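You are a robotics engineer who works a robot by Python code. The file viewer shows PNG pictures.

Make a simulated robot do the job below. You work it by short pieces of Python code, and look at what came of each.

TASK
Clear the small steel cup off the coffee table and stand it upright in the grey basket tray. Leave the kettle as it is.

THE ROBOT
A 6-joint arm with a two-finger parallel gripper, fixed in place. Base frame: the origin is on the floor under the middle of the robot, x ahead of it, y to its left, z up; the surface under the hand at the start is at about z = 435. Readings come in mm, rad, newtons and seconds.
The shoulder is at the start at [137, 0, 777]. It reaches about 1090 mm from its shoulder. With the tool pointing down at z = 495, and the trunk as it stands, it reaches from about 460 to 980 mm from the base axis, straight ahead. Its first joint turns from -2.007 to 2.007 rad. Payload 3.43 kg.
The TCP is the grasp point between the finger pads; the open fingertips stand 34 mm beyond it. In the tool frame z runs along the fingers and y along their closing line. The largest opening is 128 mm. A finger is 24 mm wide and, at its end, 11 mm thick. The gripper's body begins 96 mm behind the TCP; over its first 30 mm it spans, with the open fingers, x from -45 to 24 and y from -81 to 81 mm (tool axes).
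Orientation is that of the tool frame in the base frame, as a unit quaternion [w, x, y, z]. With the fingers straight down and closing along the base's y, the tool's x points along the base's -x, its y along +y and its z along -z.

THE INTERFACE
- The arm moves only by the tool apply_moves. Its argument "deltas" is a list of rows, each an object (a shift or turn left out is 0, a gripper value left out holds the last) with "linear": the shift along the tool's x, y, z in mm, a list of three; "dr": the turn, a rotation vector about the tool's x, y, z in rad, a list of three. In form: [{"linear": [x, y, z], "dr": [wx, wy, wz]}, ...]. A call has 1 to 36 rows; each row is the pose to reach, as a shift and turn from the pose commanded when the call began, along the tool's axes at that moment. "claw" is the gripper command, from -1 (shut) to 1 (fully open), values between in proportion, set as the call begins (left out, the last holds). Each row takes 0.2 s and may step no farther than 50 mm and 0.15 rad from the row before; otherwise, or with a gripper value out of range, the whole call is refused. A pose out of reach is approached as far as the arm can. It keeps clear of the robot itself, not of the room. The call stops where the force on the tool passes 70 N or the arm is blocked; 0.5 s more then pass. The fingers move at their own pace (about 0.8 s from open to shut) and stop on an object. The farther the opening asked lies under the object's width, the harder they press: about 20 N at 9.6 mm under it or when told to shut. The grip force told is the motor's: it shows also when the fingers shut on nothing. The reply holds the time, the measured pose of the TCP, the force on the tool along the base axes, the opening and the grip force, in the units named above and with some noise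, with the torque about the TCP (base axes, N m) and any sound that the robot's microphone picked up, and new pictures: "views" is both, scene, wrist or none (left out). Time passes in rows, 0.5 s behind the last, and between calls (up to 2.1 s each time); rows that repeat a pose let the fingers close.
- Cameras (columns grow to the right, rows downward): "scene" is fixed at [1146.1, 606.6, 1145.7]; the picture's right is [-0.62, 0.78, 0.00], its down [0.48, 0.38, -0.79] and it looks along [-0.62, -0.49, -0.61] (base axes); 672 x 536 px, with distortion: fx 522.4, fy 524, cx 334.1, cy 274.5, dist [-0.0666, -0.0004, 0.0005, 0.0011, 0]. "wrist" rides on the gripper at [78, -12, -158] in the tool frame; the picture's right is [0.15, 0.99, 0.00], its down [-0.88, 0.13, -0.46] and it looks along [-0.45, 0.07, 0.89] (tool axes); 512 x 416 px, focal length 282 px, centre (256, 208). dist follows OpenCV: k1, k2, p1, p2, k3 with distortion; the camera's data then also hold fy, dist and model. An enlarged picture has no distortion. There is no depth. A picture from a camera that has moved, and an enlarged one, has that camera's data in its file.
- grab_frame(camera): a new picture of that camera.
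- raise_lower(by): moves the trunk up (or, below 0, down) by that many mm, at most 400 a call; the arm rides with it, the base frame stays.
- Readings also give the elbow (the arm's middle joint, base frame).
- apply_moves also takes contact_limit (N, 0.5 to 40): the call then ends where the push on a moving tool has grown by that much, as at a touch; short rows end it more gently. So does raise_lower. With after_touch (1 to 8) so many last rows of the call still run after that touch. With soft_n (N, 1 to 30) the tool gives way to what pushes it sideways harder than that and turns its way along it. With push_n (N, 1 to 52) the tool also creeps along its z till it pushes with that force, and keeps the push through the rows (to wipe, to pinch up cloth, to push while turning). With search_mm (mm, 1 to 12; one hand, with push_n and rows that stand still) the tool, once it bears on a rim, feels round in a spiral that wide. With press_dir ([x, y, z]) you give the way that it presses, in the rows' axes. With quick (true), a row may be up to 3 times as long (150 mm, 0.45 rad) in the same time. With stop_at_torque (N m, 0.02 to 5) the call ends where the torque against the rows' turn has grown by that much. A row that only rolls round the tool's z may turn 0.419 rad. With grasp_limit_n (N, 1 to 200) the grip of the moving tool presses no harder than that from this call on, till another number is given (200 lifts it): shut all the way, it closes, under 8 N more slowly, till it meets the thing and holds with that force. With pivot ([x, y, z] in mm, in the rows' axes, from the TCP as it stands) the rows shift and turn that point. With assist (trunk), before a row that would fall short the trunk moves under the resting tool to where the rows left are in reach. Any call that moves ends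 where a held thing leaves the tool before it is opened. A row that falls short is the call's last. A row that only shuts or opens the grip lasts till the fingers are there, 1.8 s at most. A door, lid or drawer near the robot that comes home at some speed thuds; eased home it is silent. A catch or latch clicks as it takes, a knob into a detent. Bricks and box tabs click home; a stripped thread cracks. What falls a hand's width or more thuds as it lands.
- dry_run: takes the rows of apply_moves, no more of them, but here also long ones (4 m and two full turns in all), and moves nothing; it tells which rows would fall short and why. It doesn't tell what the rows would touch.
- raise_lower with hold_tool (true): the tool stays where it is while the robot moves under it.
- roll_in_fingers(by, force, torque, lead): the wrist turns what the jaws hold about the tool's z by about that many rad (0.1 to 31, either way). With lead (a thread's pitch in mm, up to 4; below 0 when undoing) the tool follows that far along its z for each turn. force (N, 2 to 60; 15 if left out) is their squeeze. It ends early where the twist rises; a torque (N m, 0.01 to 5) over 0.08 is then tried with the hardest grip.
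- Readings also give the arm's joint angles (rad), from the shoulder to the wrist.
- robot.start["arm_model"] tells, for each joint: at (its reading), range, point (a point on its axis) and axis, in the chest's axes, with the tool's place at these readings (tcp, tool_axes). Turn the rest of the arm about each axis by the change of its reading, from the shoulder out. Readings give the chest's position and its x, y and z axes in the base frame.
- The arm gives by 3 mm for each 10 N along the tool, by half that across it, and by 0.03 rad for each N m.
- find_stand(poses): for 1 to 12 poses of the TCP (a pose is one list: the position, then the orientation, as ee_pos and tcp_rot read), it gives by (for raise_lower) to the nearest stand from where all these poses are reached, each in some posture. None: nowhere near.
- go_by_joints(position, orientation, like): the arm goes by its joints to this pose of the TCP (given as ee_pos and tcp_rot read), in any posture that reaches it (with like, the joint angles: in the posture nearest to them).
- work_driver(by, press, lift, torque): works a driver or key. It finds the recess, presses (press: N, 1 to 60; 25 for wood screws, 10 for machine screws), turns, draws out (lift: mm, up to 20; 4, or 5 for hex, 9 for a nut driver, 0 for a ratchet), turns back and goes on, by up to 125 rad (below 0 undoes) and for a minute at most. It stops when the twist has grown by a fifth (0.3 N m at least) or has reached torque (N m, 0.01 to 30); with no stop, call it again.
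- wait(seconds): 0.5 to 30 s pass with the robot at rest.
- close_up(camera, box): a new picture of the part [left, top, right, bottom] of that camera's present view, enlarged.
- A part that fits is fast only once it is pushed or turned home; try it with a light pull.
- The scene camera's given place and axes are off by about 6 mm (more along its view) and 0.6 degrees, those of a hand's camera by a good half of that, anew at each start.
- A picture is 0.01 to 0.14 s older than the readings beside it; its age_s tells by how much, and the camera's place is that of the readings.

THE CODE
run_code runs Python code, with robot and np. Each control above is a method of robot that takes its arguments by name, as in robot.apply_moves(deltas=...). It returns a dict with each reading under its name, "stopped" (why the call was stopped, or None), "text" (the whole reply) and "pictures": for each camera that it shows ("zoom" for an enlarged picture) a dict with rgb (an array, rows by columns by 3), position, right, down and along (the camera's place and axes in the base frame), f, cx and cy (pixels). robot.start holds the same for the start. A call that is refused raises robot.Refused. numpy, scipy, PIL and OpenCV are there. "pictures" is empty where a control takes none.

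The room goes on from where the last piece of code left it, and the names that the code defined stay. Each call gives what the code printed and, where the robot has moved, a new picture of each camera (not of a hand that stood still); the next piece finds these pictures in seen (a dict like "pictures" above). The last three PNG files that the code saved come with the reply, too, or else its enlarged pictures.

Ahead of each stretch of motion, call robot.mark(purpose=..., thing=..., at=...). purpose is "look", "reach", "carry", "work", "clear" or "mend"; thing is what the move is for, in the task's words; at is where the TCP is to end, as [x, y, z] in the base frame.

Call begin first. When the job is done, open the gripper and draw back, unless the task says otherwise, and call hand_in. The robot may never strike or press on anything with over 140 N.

Request:
begin()

```text
The code runs in /workdir/runs/start0.
t: 0.0
ee_pos: [563.5, 280.1, 679.5]
tcp_rot: [0.0, 0.0, 1.0, 0.0]
ft_force: [0.5, 0.1, 0.5]
wrist_torque: [0.01, 0.01, 0.0]
width: 128.1
finger_force: 0.1
joint angles: [-0.579, 0.293, 0.0, 1.97, 0.0, 0.876, 0.579]
elbow: [272.0, 88.8, 1166.8]
trunk travel left (down, up): [-292.0, 498.0]
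chest position: [136.3, 0.4, 777.9]
chest axes: [[1.0, -0.0002, -0.0001], [0.0002, 1.0, -0.0001], [0.0001, 0.0001, 1.0]]
at 0 s; pictures: scene, wrist
```

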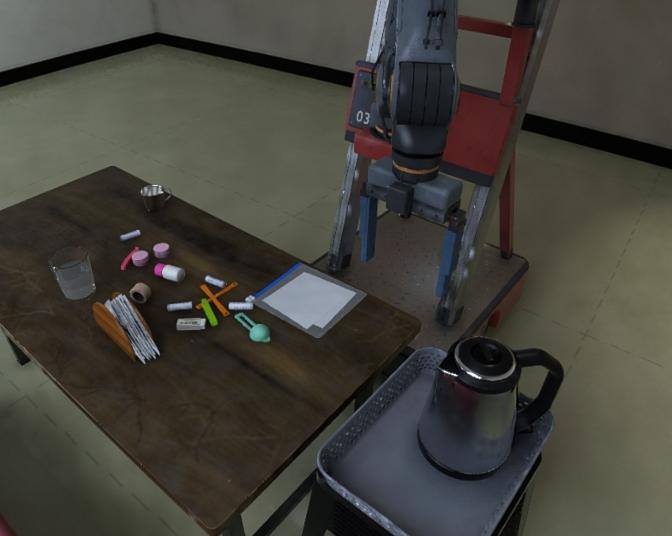

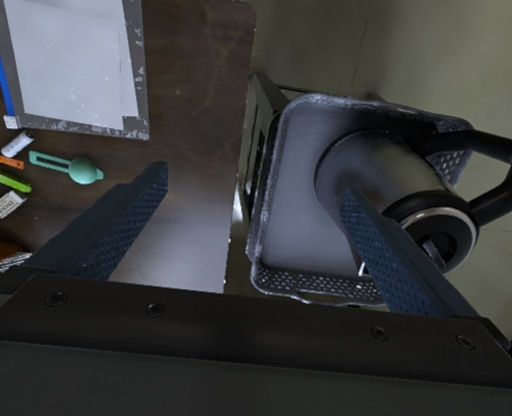

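```python
from PIL import Image
import cv2, json
print({k:v for k,v in robot.start.items() if k not in('pictures','text')})
S=robot.start['pictures']['scene']; W=robot.start['pictures']['wrist']
for p in (S,W): print({k:v for k,v in p.items() if k!='rgb'})
z1=robot.close_up(camera='scene',box=[115,165,195,229])
z2=robot.close_up(camera='scene',box=[300,320,580,536])
z3=robot.close_up(camera='scene',box=[0,140,300,380])
for i,z in enumerate((z1,z2,z3)):
    p=z['pictures']['zoom']; print({k:v for k,v in p.items() if k!='rgb'}, p['rgb'].shape)
    Image.fromarray(p['rgb']).save(f'z{i}.png')
```

```text
{'stopped': None, 't': 0.0, 'ee_pos': [563.5, 280.1, 679.5], 'tcp_rot': [0.0, 0.0, 1.0, 0.0], 'ft_force': [0.5, 0.1, 0.5], 'wrist_torque': [0.01, 0.01, 0.0], 'width': 128.1, 'finger_force': 0.1, 'joint angles': [-0.579, 0.293, 0.0, 1.97, 0.0, 0.876, 0.579], 'elbow': [272.0, 88.8, 1166.8], 'trunk travel left (down, up)': [-292.0, 498.0], 'chest position': [136.3, 0.4, 777.9], 'chest axes': [[1.0, -0.0002, -0.0001], [0.0002, 1.0, -0.0001], [0.0001, 0.0001, 1.0]], 'arm_model': {'at': [-0.57962, 0.29374, 0.0, 1.97048, -0.00035, 0.8765, 0.57997], 'range': [[-1.95477, 1.95477], [-0.31416, 2.70526], [0.0, 0.0], [0.03491, 2.56563], [-2.86234, 2.86234], [-2.00713, 2.00713], [-3.00197, 3.00197]], 'point': [[0.0, -0.1, -99.9], [0.0, -0.1, 0.1], [30.5, 19.9, 120.7], [134.5, 88.0, 390.2], [243.0, 159.0, 335.9], [426.8, 279.3, 153.4], [426.8, 279.4, 83.4]], 'axis': [[0.0001, 0.0001, -1.0], [-0.5477, 0.8367, 0.0], [0.0, 0.0, 0.0], [-0.5477, 0.8367, 0.0], [0.6435, 0.4213, -0.6391], [-0.5479, 0.8366, -0.0002], [0.0009, 0.0004, -1.0]], 'slides': [False, False, False, False, False, False, False], 'tcp': [427.0, 279.4, -97.6], 'tool_axes': [[-1.0, 0.0002, -0.0009], [0.0002, 1.0, 0.0004], [0.0009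, 0.0004, -1.0]]}}
{'position': array([1146.1,  606.6, 1145.7]), 'right': array([-0.622,  0.783,  0.   ]), 'down': array([ 0.4772,  0.3791, -0.7928]), 'along': array([-0.6208, -0.4931, -0.6095]), 'f': 522.4, 'cx': 334.1, 'cy': 274.5, 'fy': 524.0, 'dist': array([-0.0666, -0.0004,  0.0005,  0.0011,  0.    ]), 'model': 'radial', 'age_s': 0.049}
{'position': array([486.1, 270. , 837.9]), 'right': array([-0.1463,  0.9893,  0.0018]), 'down': array([0.8814, 0.1295, 0.4544]), 'along': array([ 0.4492,  0.0681, -0.8908]), 'f': 282.2, 'cx': 256.0, 'cy': 208.0, 'age_s': 0.031}
{'position': array([1146.1,  606.6, 1145.7]), 'right': array([-0.622,  0.783,  0.   ]), 'down': array([ 0.4772,  0.3791, -0.7928]), 'along': array([-0.6208, -0.4931, -0.6095]), 'f': 4232.1, 'cx': 1805.7, 'cy': 903.4, 'age_s': 0.049} (538, 672, 3)
{'position': array([1146.1,  606.6, 1145.7]), 'right': array([-0.622,  0.783,  0.   ]), 'down': array([ 0.4772,  0.3791, -0.7928]), 'along': array([-0.6208, -0.4931, -0.6095]), 'f': 1216.5, 'cx': 81.1, 'cy': -97.5, 'age_s': 0.049} (538, 672, 3)
{'position': array([1146.1,  606.6, 1145.7]), 'right': array([-0.622,  0.783,  0.   ]), 'down': array([ 0.4772,  0.3791, -0.7928]), 'along': array([-0.6208, -0.4931, -0.6095]), 'f': 1122.3, 'cx': 745.2, 'cy': 301.5, 'age_s': 0.049} (538, 672, 3)
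at 0 s; pictures: z0.png, z1.png, z2.png
```

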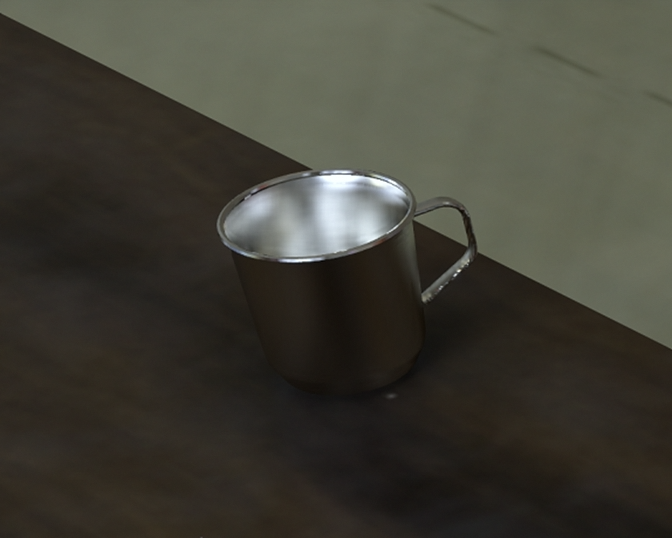

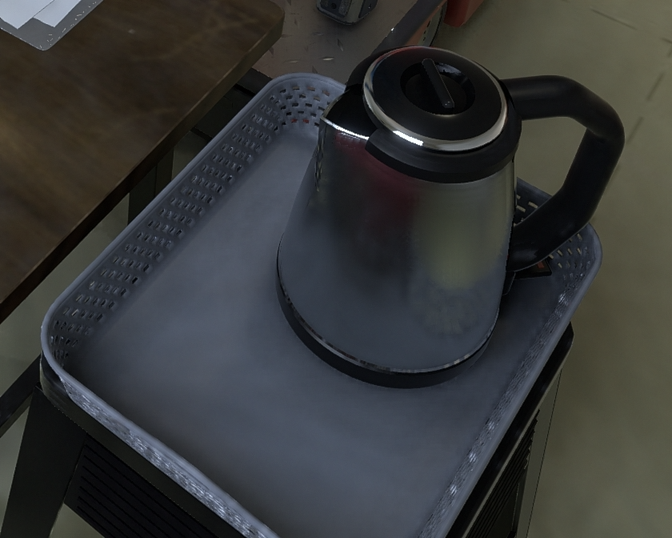

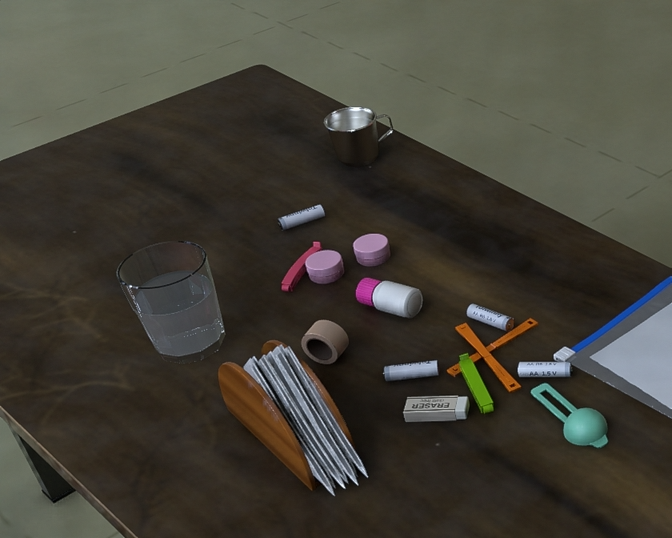

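```python
def ray(p,u,v):
    if 'dist' in p and p.get('dist') is not None:
        K=np.array([[p['f'],0,p['cx']],[0,p.get('fy',p['f']),p['cy']],[0,0,1]])
        x,y=cv2.undistortPoints(np.array([[[u,v]]],float),K,np.array(p['dist'],float))[0,0]
    else:
        x=(u-p['cx'])/p['f'];y=(v-p['cy'])/p.get('fy',p['f'])
    d=x*np.array(p['right'])+y*np.array(p['down'])+np.array(p['along'])
    return np.array(p['position'],float),d/np.linalg.norm(d)
def onz(p,u,v,z):
    o,d=ray(p,u,v);return o+d*(z-o[2])/d[2]
def tri(*obs):
    A=np.zeros((3,3));b=np.zeros(3);rs=[]
    for p,u,v in obs:
        o,d=ray(p,u,v);M=np.eye(3)-np.outer(d,d);A+=M;b+=M@o;rs.append((M,o))
    X=np.linalg.solve(A,b);return X.round(1),[round(float(np.linalg.norm(M@(X-o))),1) for M,o in rs]
def proj(p,X):
    X=np.atleast_2d(X)-np.array(p['position'])
    x=X@np.array(p['right']);y=X@np.array(p['down']);z=X@np.array(p['along'])
    if p.get('dist') is not None:
        K=np.array([[p['f'],0,p['cx']],[0,p.get('fy',p['f']),p['cy']],[0,0,1]])
        return cv2.projectPoints(np.c_[x,y,z],np.zeros(3),np.zeros(3),K,np.array(p['dist'],float))[0][:,0]
    return np.c_[x/z*p['f']+p['cx'],y/z*p['f']+p['cy']]
Z1,Z2,Z3=[z['pictures']['zoom'] for z in (z1,z2,z3)]
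w1=robot.close_up(camera='wrist',box=[230,70,512,320])['pictures']['zoom']
w2=robot.close_up(camera='wrist',box=[0,0,280,230])['pictures']['zoom']
Z4=robot.close_up(camera='scene',box=[190,230,440,430])['pictures']['zoom']
for n,p in (('w1',w1),('w2',w2),('z4',Z4)):
    print(p['rgb'].shape)
    Image.fromarray(p['rgb']).save(n+'.png')
```

```text
(416, 512, 3)
(416, 512, 3)
(538, 672, 3)
at 0 s; pictures: w1.png, w2.png, z4.png
```

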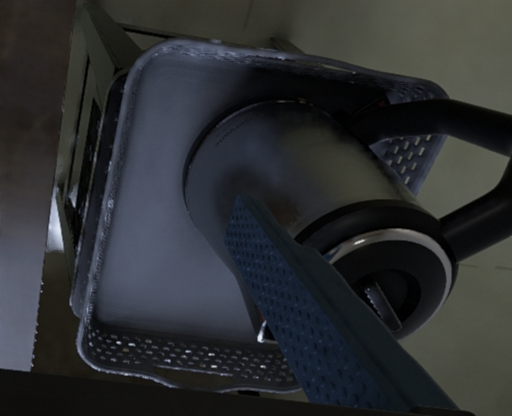

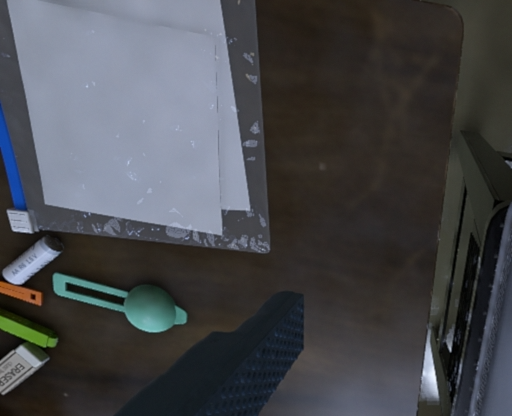

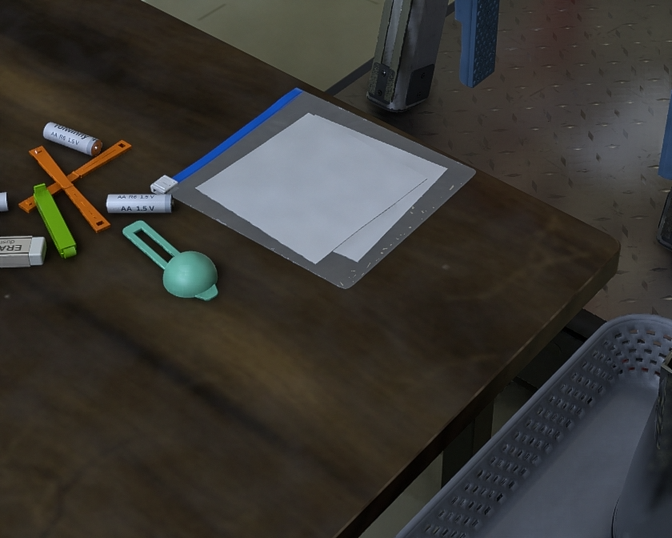

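```python
print('paper',tri((Z4,195,188),(w2,45,205)),tri((Z4,316,264),(w2,221,235)),tri((Z4,357,261),(w2,249,210)),tri((Z4,346,289),(w2,268,252)),tri((Z4,428,178),(w2,214,35)))
print('table corner',tri((Z4,620,246),(w2,459,12)))
print('scoop',tri((Z4,210,297),(w2,186,317)))
print('spout',tri((Z2,322,120),(w1,260,341)))
print('lid',tri((Z2,437,83),(w1,381,306)))
print('tray corners',tri((Z2,45,330),(w1,84,358)),tri((Z2,285,76),(w1,147,49)),tri((Z2,598,240),(w1,443,90)))
for z in (435,):
  print('table',[onz(S,*q,z).round() for q in [(110,166),(421,322),(212,531),(0,325),(0,213)]])
for z in (480,490,500,510):
    l,r,t,b=[onz(Z1,*q,z) for q in [(217,228),(416,203),(325,170),(305,262)]]
    print(z,l.round(),r.round(),((l+r)/2).round(),np.linalg.norm(l-r),t.round(),b.round())
print(onz(Z1,355,394,435))
```

```text
paper (array([590.1, -28.5, 440.2]), [0.5, 0.5]) (array([593.9,  99.1, 437.1]), [1.1, 1.1]) (array([572.2, 120.6, 436.4]), [0.8, 0.8]) (array([601.6, 134.7, 438.7]), [0.7, 0.7]) (array([462.6, 102.8, 435.6]), [1.4, 1.4])
table corner (array([425.2, 259.3, 424.3]), [0.2, 0.2])
scoop (array([667.3,  63.9, 437. ]), [0.6, 0.6])
spout (array([668.8, 410.7, 601.3]), [0.0, 0.0])
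lid (array([618.7, 457.4, 622.2]), [0.5, 0.5])
tray corners (array([816.2, 316.7, 472. ]), [0.7, 0.7]) (array([520.5, 318.2, 460.3]), [4.3, 4.3]) (array([515.6, 561.7, 453. ]), [1.9, 1.9])
table [array([ 424., -863.,  435.]), array([436., 264., 435.]), array([981., 260., 435.]), array([ 978., -398.,  435.]), array([ 776., -857.,  435.])]
480 [ 507. -562.  480.] [ 456. -525.  480.] [ 482. -543.  480.] 62.73278129622564 [ 461. -568.  480.] [ 503. -520.  480.]
490 [ 517. -544.  490.] [ 467. -508.  490.] [ 492. -526.  490.] 61.790423157480994 [ 471. -550.  490.] [ 513. -503.  490.]
500 [ 526. -526.  500.] [ 477. -491.  500.] [ 502. -509.  500.] 60.84806501873643 [ 482. -532.  500.] [ 523. -486.  500.]
510 [ 536. -509.  510.] [ 487. -474.  510.] [ 512. -491.  510.] 59.90570687999192 [ 492. -515.  510.] [ 532. -469.  510.]
[ 503.20771353 -509.24745149  435.        ]
at 0 s; pictures: none, as the robot has not moved
```

```python
def gam(a,g=0.5): return (255*(a/255.)**g).astype(np.uint8)
acc=[robot.close_up(camera='scene',box=[115,165,195,229])['pictures']['zoom']['rgb'].astype(float) for i in range(4)]
im=gam(np.mean(acc,0))
Image.fromarray(im[130:430,180:520]).resize((1020,900),Image.BICUBIC).save('c.png')
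```

```text
at 0 s; pictures: c.png
```

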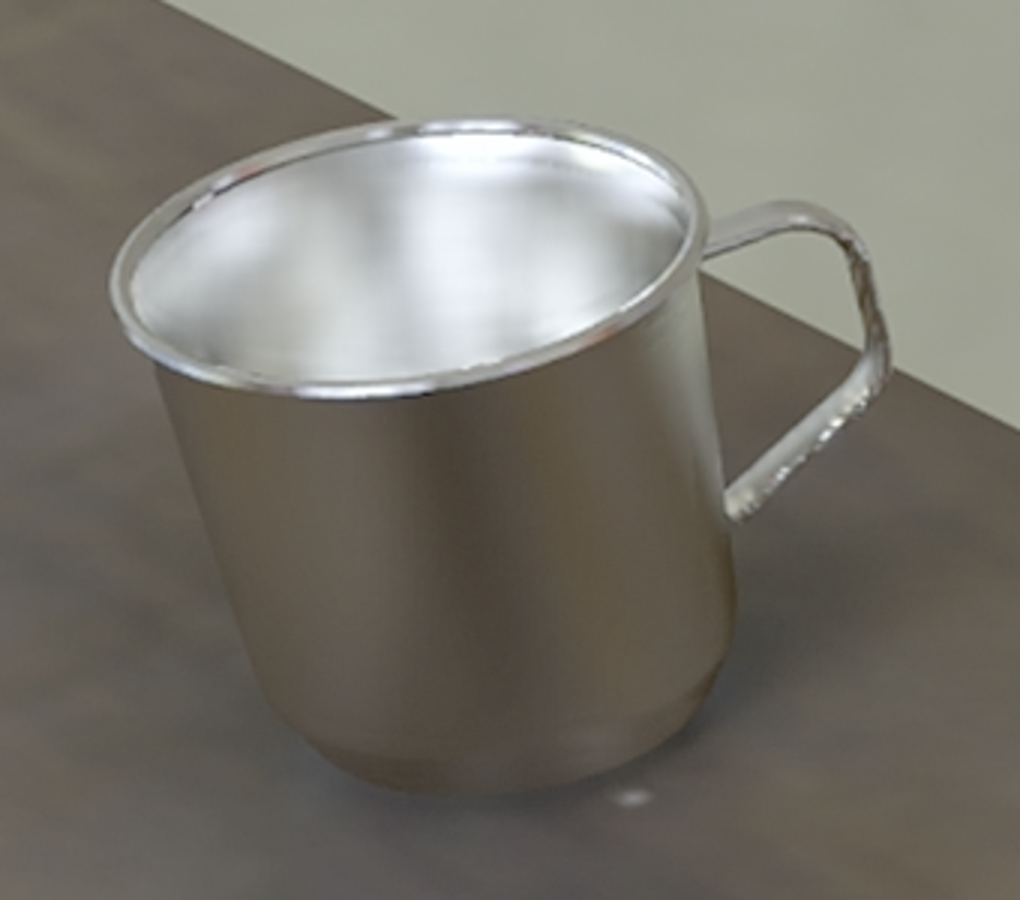

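```python
from scipy.optimize import least_squares
c2=lambda q:(180+(q[0]+.5)/3-.5,130+(q[1]+.5)/3-.5)
rim=[c2(q) for q in [(108,290),(135,228),(200,178),(300,137),(400,120),(500,115),(600,126),(670,160),(708,220),(695,272),(640,322),(540,368),(440,392),(330,400),(220,388),(140,350)]]
base=[c2(q) for q in [(370,783),(430,795),(500,795),(580,780),(650,750),(690,718)]]
def circ(P):
    P=np.array(P)[:,:2];A=np.c_[2*P,np.ones(len(P))];s=np.linalg.lstsq(A,(P**2).sum(1),rcond=None)[0]
    r=np.sqrt(s[2]+s[0]**2+s[1]**2);return s[:2].round(1),round(r,1),round(np.std(np.linalg.norm(P-s[:2],axis=1)),2)
def res(a):
    x,y,z,R,r=a
    return [np.linalg.norm(onz(Z1,*q,z)[:2]-[x,y])-R for q in rim]+[np.linalg.norm(onz(Z1,*q,436)[:2]-[x,y])-r for q in base]
f=least_squares(res,[490,-525,490,30,22]);print(f.x,np.abs(f.fun).max())
print(circ([onz(Z1,*q,436) for q in base]))
for z in (484,488,492):print(z,circ([onz(Z1,*q,z) for q in rim]), onz(Z1,*c2((800,212)),z-2).round(),onz(Z1,*c2((708,243)),z-5).round())
# top view
def top(p,z,x0,x1,y0,y1,s=2):
    xs=np.arange(x0,x1,1/s);ys=np.arange(y0,y1,1/s)
    X,Y=np.meshgrid(xs,ys,indexing='ij')
    uv=proj(p,np.c_[X.ravel(),Y.ravel(),np.full(X.size,z)]).reshape(*X.shape,2).astype(np.float32)
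    o=cv2.remap(gam(p['rgb'],.7),uv[...,0],uv[...,1],cv2.INTER_LINEAR)
    for x in range(int(np.ceil(x0/50)*50),x1,50):
        cv2.line(o,(0,int((x-x0)*s)),(o.shape[1],int((x-x0)*s)),(255,255,0),1);cv2.putText(o,str(x),(0,int((x-x0)*s)),0,.4,(255,255,0))
    for y in range(int(np.ceil(y0/50)*50),y1,50):
        cv2.line(o,(int((y-y0)*s),0),(int((y-y0)*s),o.shape[0]),(255,255,0),1);cv2.putText(o,str(y),(int((y-y0)*s),10),0,.4,(255,255,0))
    return o
Image.fromarray(np.hstack([top(S,465,470,880,250,620,1.5),top(W,465,470,880,250,620,1.5)])).save('t1.png')
Image.fromarray(np.hstack([top(S,420,470,880,250,620,1.5),top(W,420,470,880,250,620,1.5)])).save('t2.png')
kb=[(277,290),(290,325),(320,357),(360,380),(405,388),(445,381),(478,358)]
kw=[(183,185),(190,150),(215,120),(250,103),(190,218)]
for z in (400,410,420,430,440): print(z,circ([onz(Z2,*q,z) for q in kb]),circ([onz(w1,*q,z) for q in kw]))
```

```text
[ 492.57036739 -525.13985126  490.92787565   31.83930701   20.68614107] 1.0782112847346284
(array([ 492.7, -525.3]), np.float64(20.8), np.float64(0.07))
484 (array([ 485.6, -537.1]), np.float64(32.2), np.float64(0.6)) [ 451. -515.  482.] [ 459. -522.  479.]
488 (array([ 489.6, -530.2]), np.float64(32.0), np.float64(0.6)) [ 455. -508.  486.] [ 463. -516.  483.]
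492 (array([ 493.6, -523.3]), np.float64(31.8), np.float64(0.6)) [ 460. -502.  490.] [ 467. -509.  487.]
400 (array([606.2, 452.6]), np.float64(75.9), np.float64(0.2)) (array([625.6, 466. ]), np.float64(77.6), np.float64(0.83))
410 (array([613.5, 454.6]), np.float64(74.9), np.float64(0.19)) (array([622.4, 461.5]), np.float64(75.8), np.float64(0.81))
420 (array([620.7, 456.7]), np.float64(73.8), np.float64(0.19)) (array([619.2, 457.1]), np.float64(74.0), np.float64(0.79))
430 (array([628. , 458.8]), np.float64(72.8), np.float64(0.19)) (array([616. , 452.6]), np.float64(72.2), np.float64(0.77))
440 (array([635.2, 460.8]), np.float64(71.8), np.float64(0.19)) (array([612.8, 448.1]), np.float64(70.5), np.float64(0.75))
at 0 s; pictures: t1.png, t2.png
```

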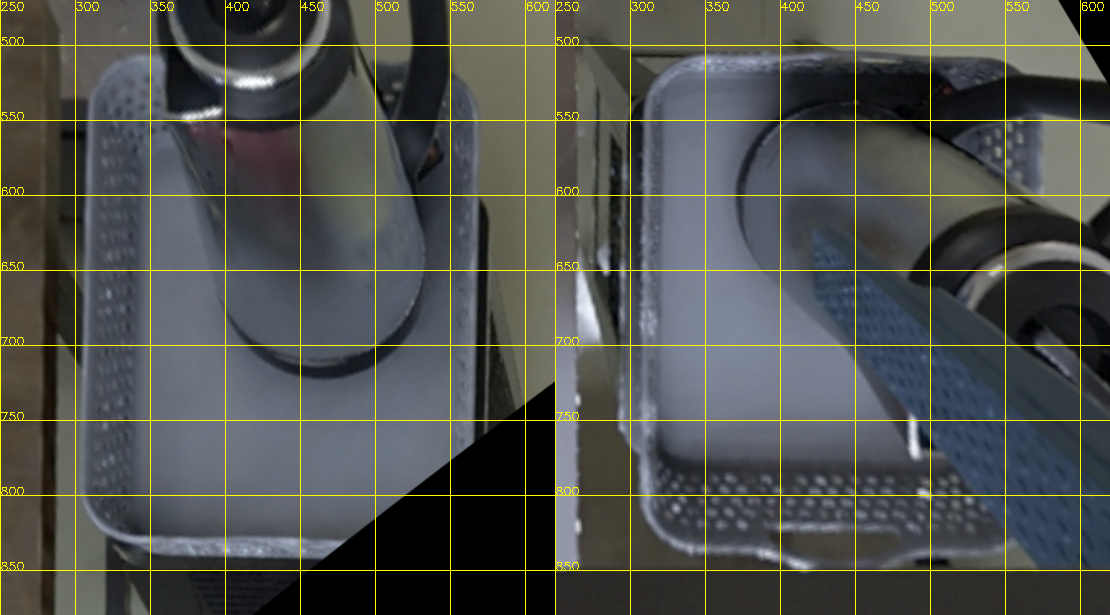

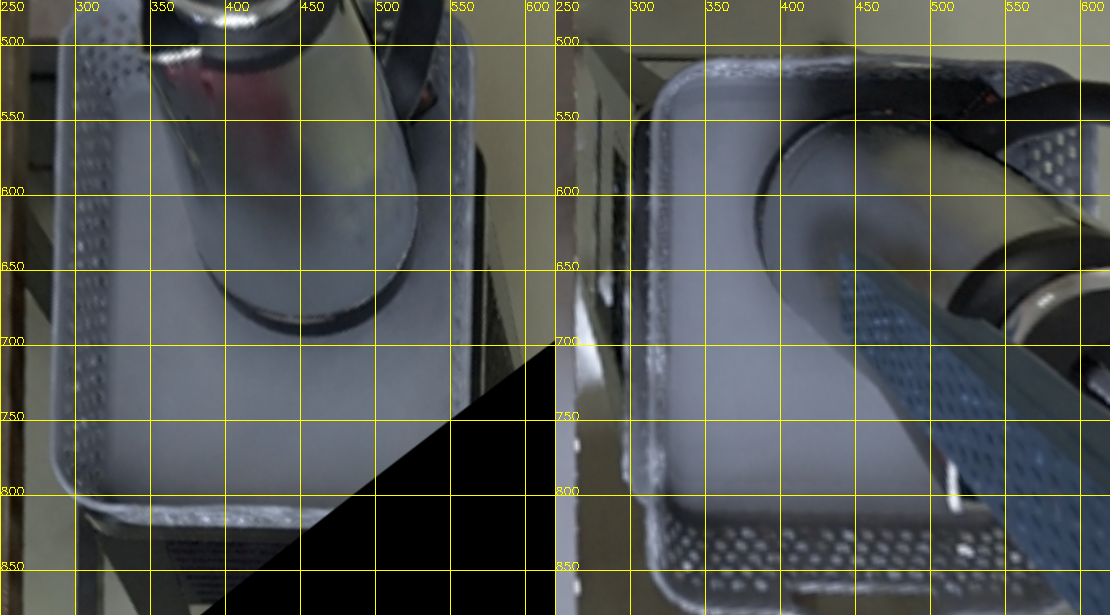

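```python
from scipy.spatial.transform import Rotation as Rot
def Rq(q): return Rot.from_quat([q[1],q[2],q[3],q[0]])
def Rth(th):
    t=np.radians(th);x=np.array([np.cos(t),np.sin(t),0]);z=np.array([0,0,-1.]);return Rot.from_matrix(np.c_[x,np.cross(z,x),z])
def qof(R): q=R.as_quat();return [float(q[3]),*map(float,q[:3])]
st=robot.start
def rows(poses,s=None):
    s=s or st;p0=np.array(s['ee_pos']);R0=Rq(s['tcp_rot'])
    return [{'linear':R0.inv().apply(np.array(p)-p0).tolist(),'dr':(R0.inv()*R).as_rotvec().tolist()} for p,R in poses]
def prof(n,a=4):
    v=np.array([min(1,(i+1)/(a+1),(n-i)/(a+1)) for i in range(n)]);return np.cumsum(v)/v.sum()
def line(p1,R1,n,a=3):
    p0=np.array(st['ee_pos']);R0=Rq(st['tcp_rot']);rv=(R0.inv()*R1).as_rotvec()
    return [(p0+(np.array(p1)-p0)*s,R0*Rot.from_rotvec(rv*s)) for s in prof(n,a)]
print(robot.find_stand(poses=[[492,-525,480]+qof(Rth(146)),[760,386,460]+qof(Rth(318)),[760,386,600]+qof(Rth(318))])['text'])
P=line([492,-525,580],Rth(146),22,4)
d=robot.dry_run(deltas=rows(P));print(d['text'])
```

```text
by: -100.0
every row is in reach
at 0 s; pictures: scene, wrist
```

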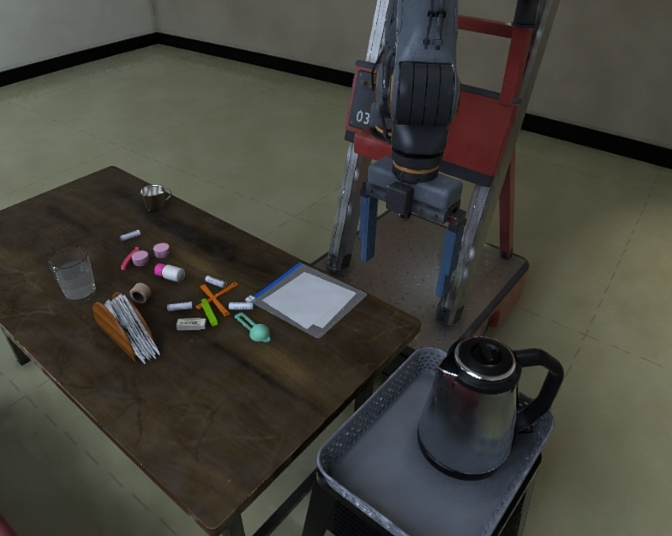

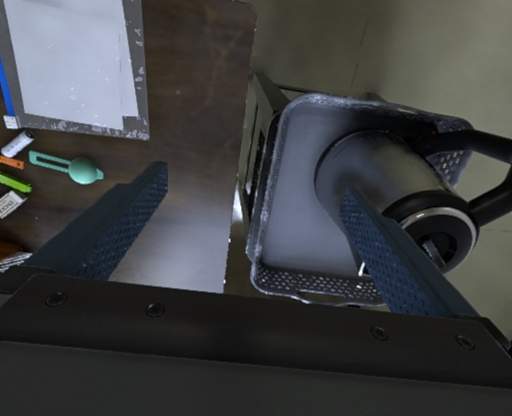

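```python
for p in [[492,-525,480]+qof(Rth(146)),[760,386,460]+qof(Rth(318)),[760,386,600]+qof(Rth(318)),[760,386,560]+qof(Rth(318))]:
    print(p[:3],robot.find_stand(poses=[p])['text'])
for h in (600,570):
  PP=[([492,-525,580],Rth(146)),([492,-525,478],Rth(146)),([492,-525,600],Rth(146)),([600,-200,620],Rth(220)),([740,200,h],Rth(310)),([760,386,h],Rth(318)),([760,386,455],Rth(318))]
  print(robot.dry_run(deltas=rows(PP))['text'])
```

```text
[492, -525, 480] by: 0.0
[760, 386, 460] by: -200.0
[760, 386, 600] by: 0.0
[760, 386, 560] by: -100.0
every row is in reach
every row is in reach
at 0 s; pictures: scene, wrist
```

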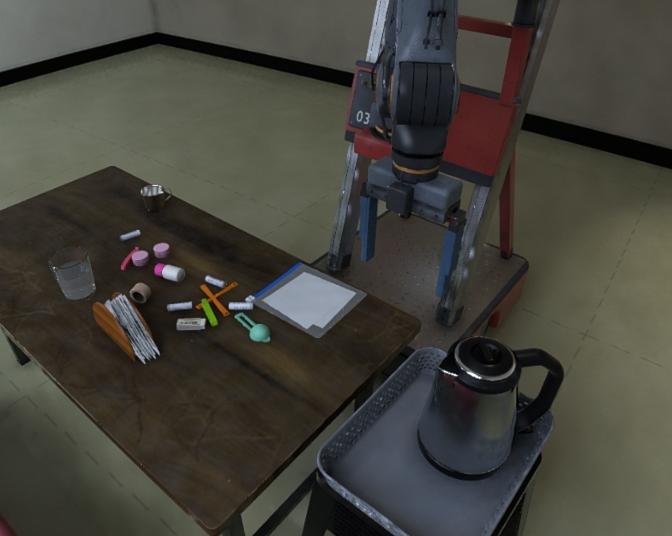

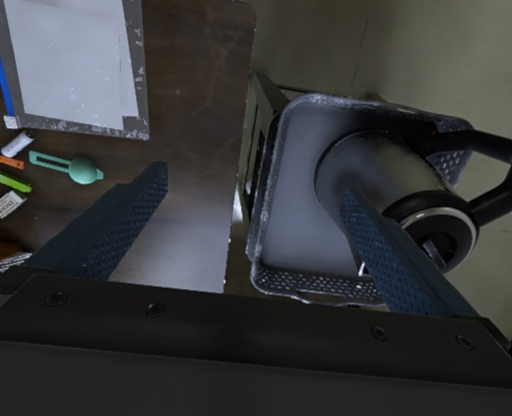

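```python
robot.mark(purpose='reach',thing='small steel cup',at=[492,-525,478])
st=robot.apply_moves(deltas=rows(P),claw=1,views='both');print(st['text'])
Wc=st['pictures']['wrist']
u,v=proj(Wc,[492,-525,470])[0];print(u,v)
wz=robot.close_up(camera='wrist',box=[int(u-80),int(v-75),int(u+80),int(v+55)])['pictures']['zoom']
Image.fromarray(gam(wz['rgb'],.7)).resize((1024,832),Image.BICUBIC).save('wz.png')
```

```text
t: 4.9
ee_pos: [491.7, -525.4, 577.6]
tcp_rot: [0.0, 0.292, 0.956, 0.002]
ft_force: [0.1, 1.2, 0.2]
wrist_torque: [-0.03, 0.01, 0.04]
width: 128.1
finger_force: 0.0
joint angles: [0.977, 0.677, 0.0, 1.623, 0.003, 0.845, -0.389]
elbow: [304.3, -244.8, 1076.6]
joints allow a turn about the tool's z of: [3.316, -2.618]
trunk travel left (down, up): [-292.0, 498.0]
chest position: [136.3, 0.3, 778.0]
chest axes: [[1.0, 0.0, 0.0], [0.0, 1.0, 0.0001], [0.0, -0.0001, 1.0]]
254.8972218759749 154.57125789146966
at 5 s; pictures: scene, wrist, wz.png
```

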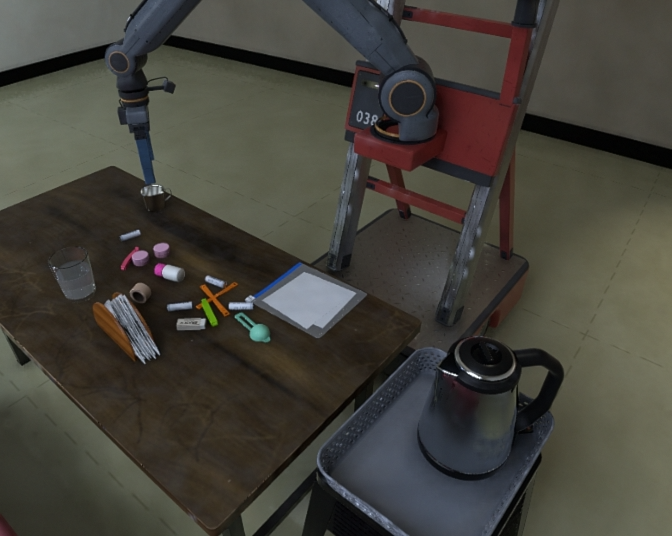

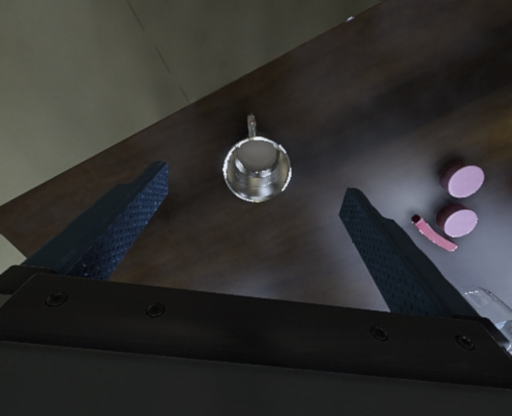

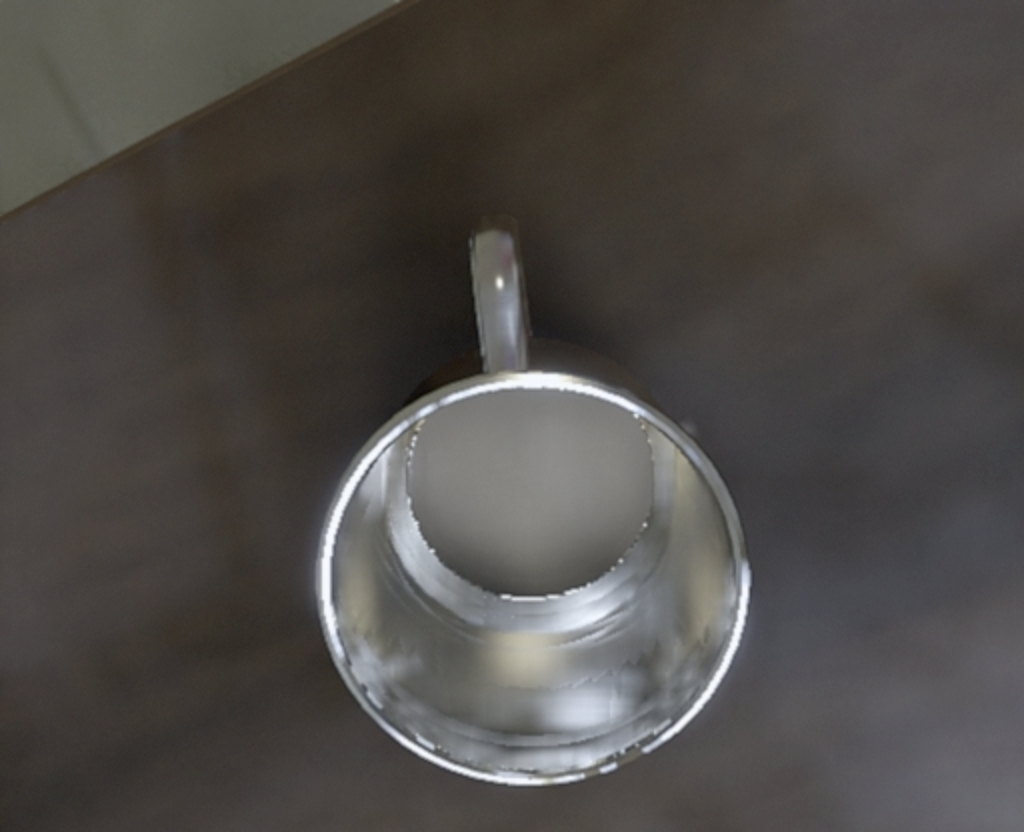

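```python
h2=lambda q:((q[0]+.5)/2-.5,(q[1]+.5)/2-.5)
rw=[h2(q) for q in [(317,575),(335,492),(395,415),(470,377),(535,371),(620,389),(695,440),(738,510),(751,580),(733,665),(680,735),(610,772),(530,786),(450,772),(380,728),(332,655)]]
for z in (486,489,492,495):
    c=circ([onz(wz,*q,z) for q in rw]);h=onz(wz,*h2((494,240)),z-4)
    print(z,c,circ([onz(Z1,*q,z) for q in rim]),h.round(),np.degrees(np.arctan2(*(h[:2]-c[0])[::-1])))
print(circ([onz(wz,*h2(q),437) for q in [(408,480),(420,530),(470,585),(530,598),(600,577),(645,525),(653,470)]]))
print(wz['position'],Wc['position'])
# fingertip check of wrist camera
p0=np.array(st['ee_pos']);R0=Rq(st['tcp_rot'])
print(proj(Wc,[p0+R0.apply([0,s*64,34]) for s in(-1,1)]))
```

```text
486 (array([ 503. , -527.8]), np.float64(32.0), np.float64(0.22)) (array([ 487.6, -533.6]), np.float64(32.1), np.float64(0.6)) [ 457. -512.  482.] 160.89215411727878
489 (array([ 502.1, -527.4]), np.float64(31.6), np.float64(0.22)) (array([ 490.6, -528.4]), np.float64(31.9), np.float64(0.6)) [ 456. -512.  485.] 160.88134952129292
492 (array([ 501.1, -527. ]), np.float64(31.2), np.float64(0.22)) (array([ 493.6, -523.3]), np.float64(31.8), np.float64(0.6)) [ 456. -511.  488.] 160.83111702116514
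495 (array([ 500.1, -526.5]), np.float64(30.8), np.float64(0.22)) (array([ 496.6, -518.1]), np.float64(31.6), np.float64(0.59)) [ 455. -511.  491.] 160.89407346307976
(array([ 501.4, -527.1]), np.float64(20.9), np.float64(0.15))
[ 421.1 -491.1  737.2] [ 421.1 -491.1  737.2]
[[166.74568684 170.88647912]
 [338.56199593 194.7793487 ]]
at 5 s; pictures: none, as the robot has not moved
```

```python
ims=[]
for s,box in ((-1,[130,145,210,210]),(1,[305,170,385,235])):
    z=robot.close_up(camera='wrist',box=box)['pictures']['zoom'];a=gam(z['rgb'],.6).copy()
    for q in proj(z,[p0+R0.apply([x,s*64,34]) for x in(-12,0,12)]): cv2.circle(a,(int(q[0]),int(q[1])),3,(255,0,0),-1)
    ims.append(a); globals()['fz%d'%(s+1)]=z
Image.fromarray(np.hstack(ims)).save('f.png')
z=robot.close_up(camera='scene',box=[90,110,220,214])['pictures']['zoom'];a=gam(z['rgb'],.6).copy();sz=z
for q in proj(z,[p0+R0.apply([x,s*75,34]) for x in(-12,12) for s in (-1,1)]): cv2.circle(a,(int(q[0]),int(q[1])),2,(255,0,0),-1)
Image.fromarray(a).save('g.png')
```

```text
at 5 s; pictures: f.png, g.png
```

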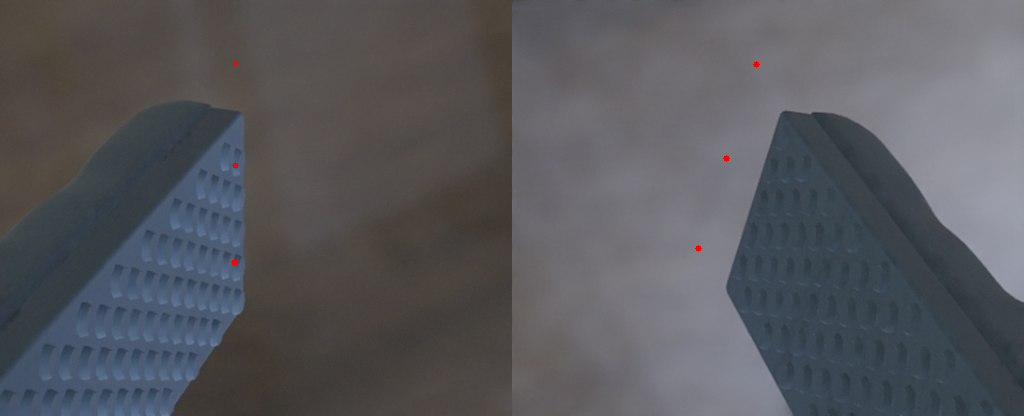

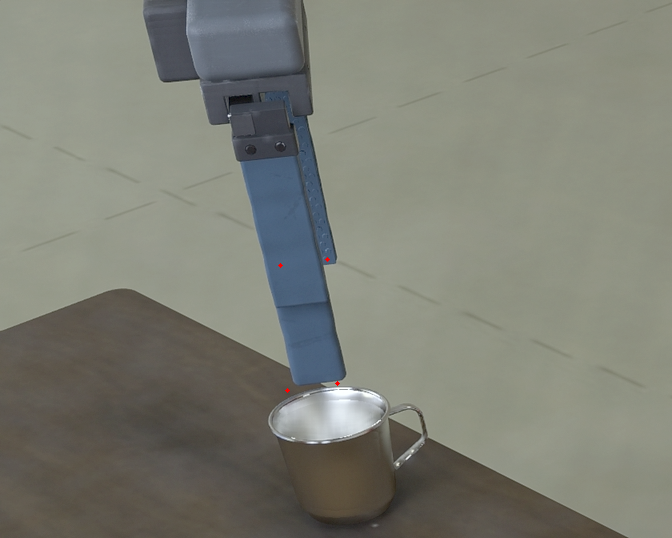

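```python
zt=p0[2]-34
m=np.mean([onz(fz0,243,111,zt),onz(fz0,243,310,zt),onz(fz2,783-512,110,zt),onz(fz2,726-512,289,zt)],0)
off=p0+R0.apply([0,0,34])-m;print(off)
cup=np.array([501.3,-527.1])+off[:2];print(cup)
assert np.linalg.norm(cup-[495,-526])<4
G=[float(cup[0]),float(cup[1]),480]
robot.mark(purpose='reach',thing='small steel cup',at=G)
st=robot.apply_moves(deltas=rows(line(G,Rth(160),7,2)),claw=0.55);print(st['text'])
assert st['stopped'] is None
st=robot.apply_moves(deltas=[{}],claw=-1,grasp_limit_n=15,views='both');print(st['text'])
z=robot.close_up(camera='scene',box=[100,135,210,223])['pictures']['zoom'];Image.fromarray(gam(z['rgb'],.6)).save('g.png')
```

```text
[-6.04730689e+00  5.46572433e-01  2.72216684e-04]
[ 495.25269311 -526.55342757]
t: 6.8
ee_pos: [495.6, -527.5, 481.3]
tcp_rot: [-0.001, 0.175, 0.985, -0.001]
ft_force: [-0.3, -0.6, -0.2]
wrist_torque: [0.02, 0.04, 0.02]
width: 99.0
finger_force: 0.1
joint angles: [0.972, 0.833, 0.0, 1.618, -0.005, 0.693, -0.616]
elbow: [326.2, -278.8, 1031.9]
joints allow a turn about the tool's z of: [3.491, -2.269]
trunk travel left (down, up): [-292.0, 498.0]
chest position: [136.3, 0.3, 777.9]
chest axes: [[1.0, 0.0, -0.0001], [0.0, 1.0, 0.0001], [0.0001, -0.0001, 1.0]]
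t: 8.8
ee_pos: [495.7, -527.8, 480.8]
tcp_rot: [-0.002, 0.175, 0.985, 0.0]
ft_force: [0.0, -0.5, -0.1]
mean force: [0.0, -0.05, 0.05]
wrist_torque: [-0.01, -0.04, 0.01]
width: 58.8
finger_force: 13.6
joint angles: [0.972, 0.834, 0.0, 1.614, -0.005, 0.693, -0.616]
elbow: [324.0, -279.8, 1025.6]
joints allow a turn about the tool's z of: [3.491, -2.269]
trunk travel left (down, up): [-292.0, 498.0]
chest position: [136.3, 0.3, 777.9]
chest axes: [[1.0, 0.0, -0.0001], [0.0, 1.0, 0.0001], [0.0001, -0.0001, 1.0]]
at 9 s; pictures: scene, wrist, g.png
```

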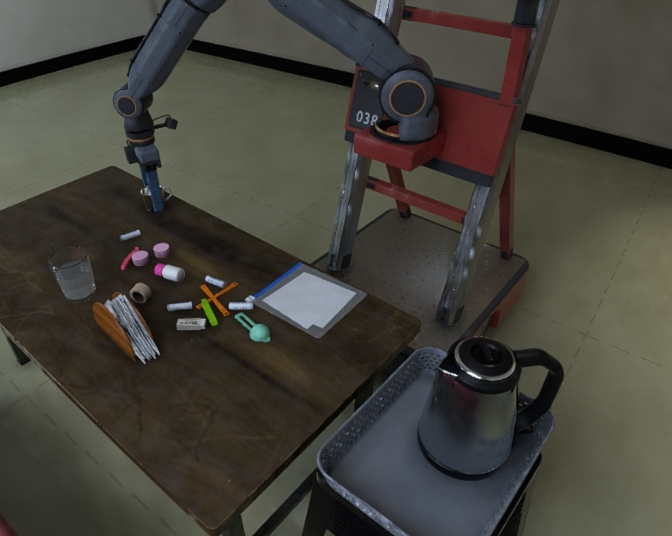

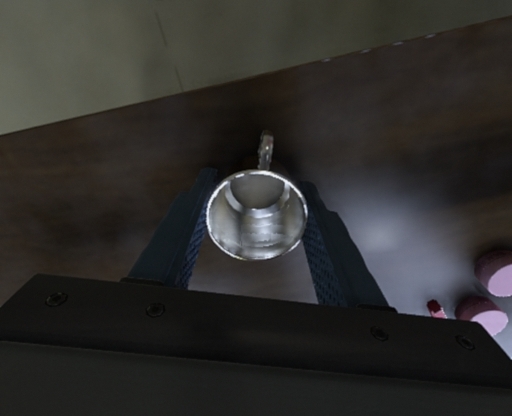

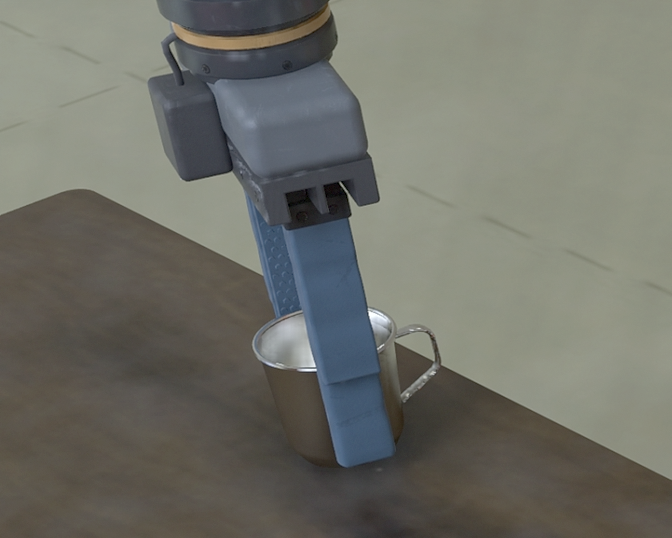

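```python
Wg=st['pictures']['wrist']; zg=st['ee_pos'][2]
p0=np.array(st['ee_pos']);T=np.array([760,384,560.])
N=29
s=np.r_[0,0,prof(N-2,4)]
zz=np.r_[p0[2]+np.array([10,30,55,78,92,99]),np.linspace(580,560,N-6)]
P=[(np.r_[p0[:2]+(T[:2]-p0[:2])*a,z],Rth(160+158*a)) for a,z in zip(s,zz)]
print(max(np.linalg.norm(P[i+1][0]-P[i][0]) for i in range(N-1)))
d=robot.dry_run(deltas=rows(P));print(d['text']);assert 'every row' in d['text']
robot.mark(purpose='carry',thing='small steel cup',at=[760,384,461])
st=robot.apply_moves(deltas=rows(P),views='both');print(st['text'])
Wt=st['pictures']['wrist'];St=st['pictures']['scene']
Image.fromarray(gam(Wt['rgb'],.7)).resize((1024,832),Image.BICUBIC).save('wt.png')
```

```text
41.28537138642937
every row is in reach
t: 14.9
ee_pos: [756.8, 383.2, 559.1]
tcp_rot: [0.001, 0.935, -0.356, 0.004]
ft_force: [0.7, -0.6, -0.2]
wrist_torque: [0.02, -0.01, 0.02]
width: 58.4
finger_force: 13.1
joint angles: [-0.557, 0.902, 0.0, 1.246, -0.01, 0.99, -1.85]
elbow: [438.2, 186.1, 1004.7]
joints allow a turn about the tool's z of: [4.712, -1.047]
trunk travel left (down, up): [-292.0, 498.0]
chest position: [136.4, 0.5, 777.9]
chest axes: [[1.0, 0.0, -0.0001], [0.0, 1.0, -0.0001], [0.0001, 0.0001, 1.0]]
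at 15 s; pictures: scene, wrist, wt.png
```

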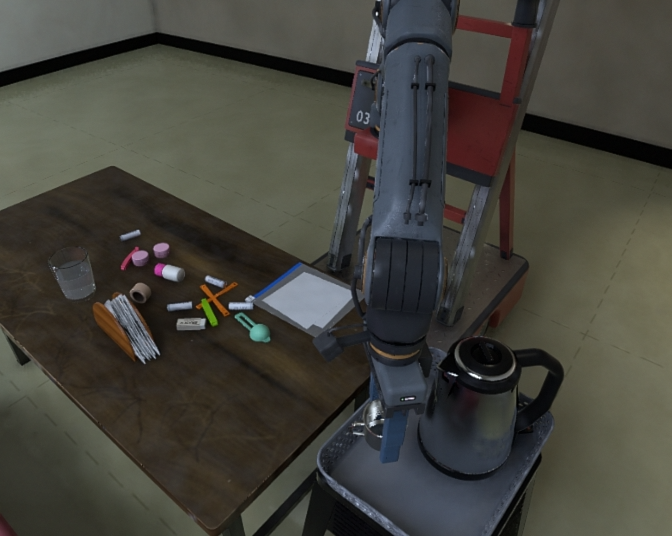

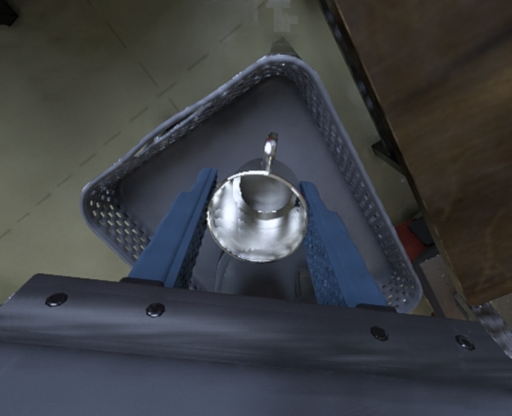

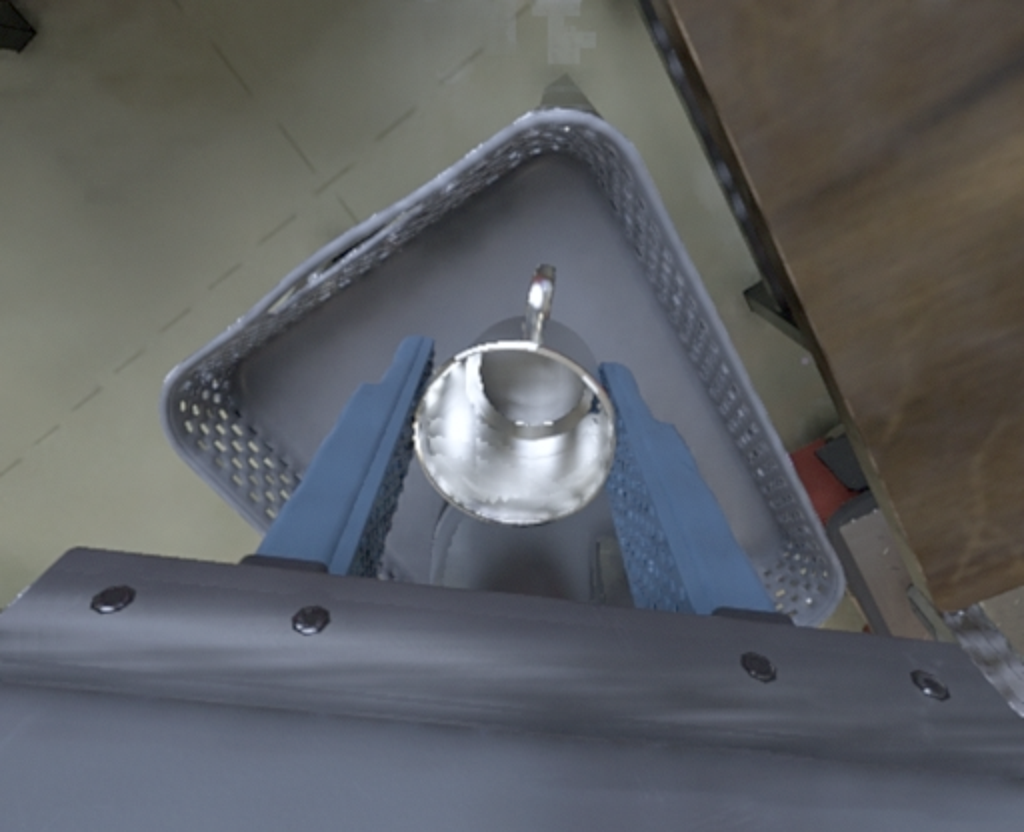

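```python
wz2=robot.close_up(camera='wrist',box=[170,125,350,271])['pictures']['zoom']
Image.fromarray(wz2['rgb']).resize((1024,832),Image.BICUBIC).save('a.png')
sz2=robot.close_up(camera='scene',box=[325,350,485,478])['pictures']['zoom']
Image.fromarray(gam(sz2['rgb'],.6)).save('b.png')
Image.fromarray(np.hstack([Wg['rgb'][120:275,185:335],Wt['rgb'][120:275,185:335]])).resize((1200,620),Image.BICUBIC).save('c.png')
print(wz2['position'],Wt['position'])
```

```text
[822.6 344.1 716.9] [822.6 344.1 716.9]
at 15 s; pictures: a.png, b.png, c.png
```

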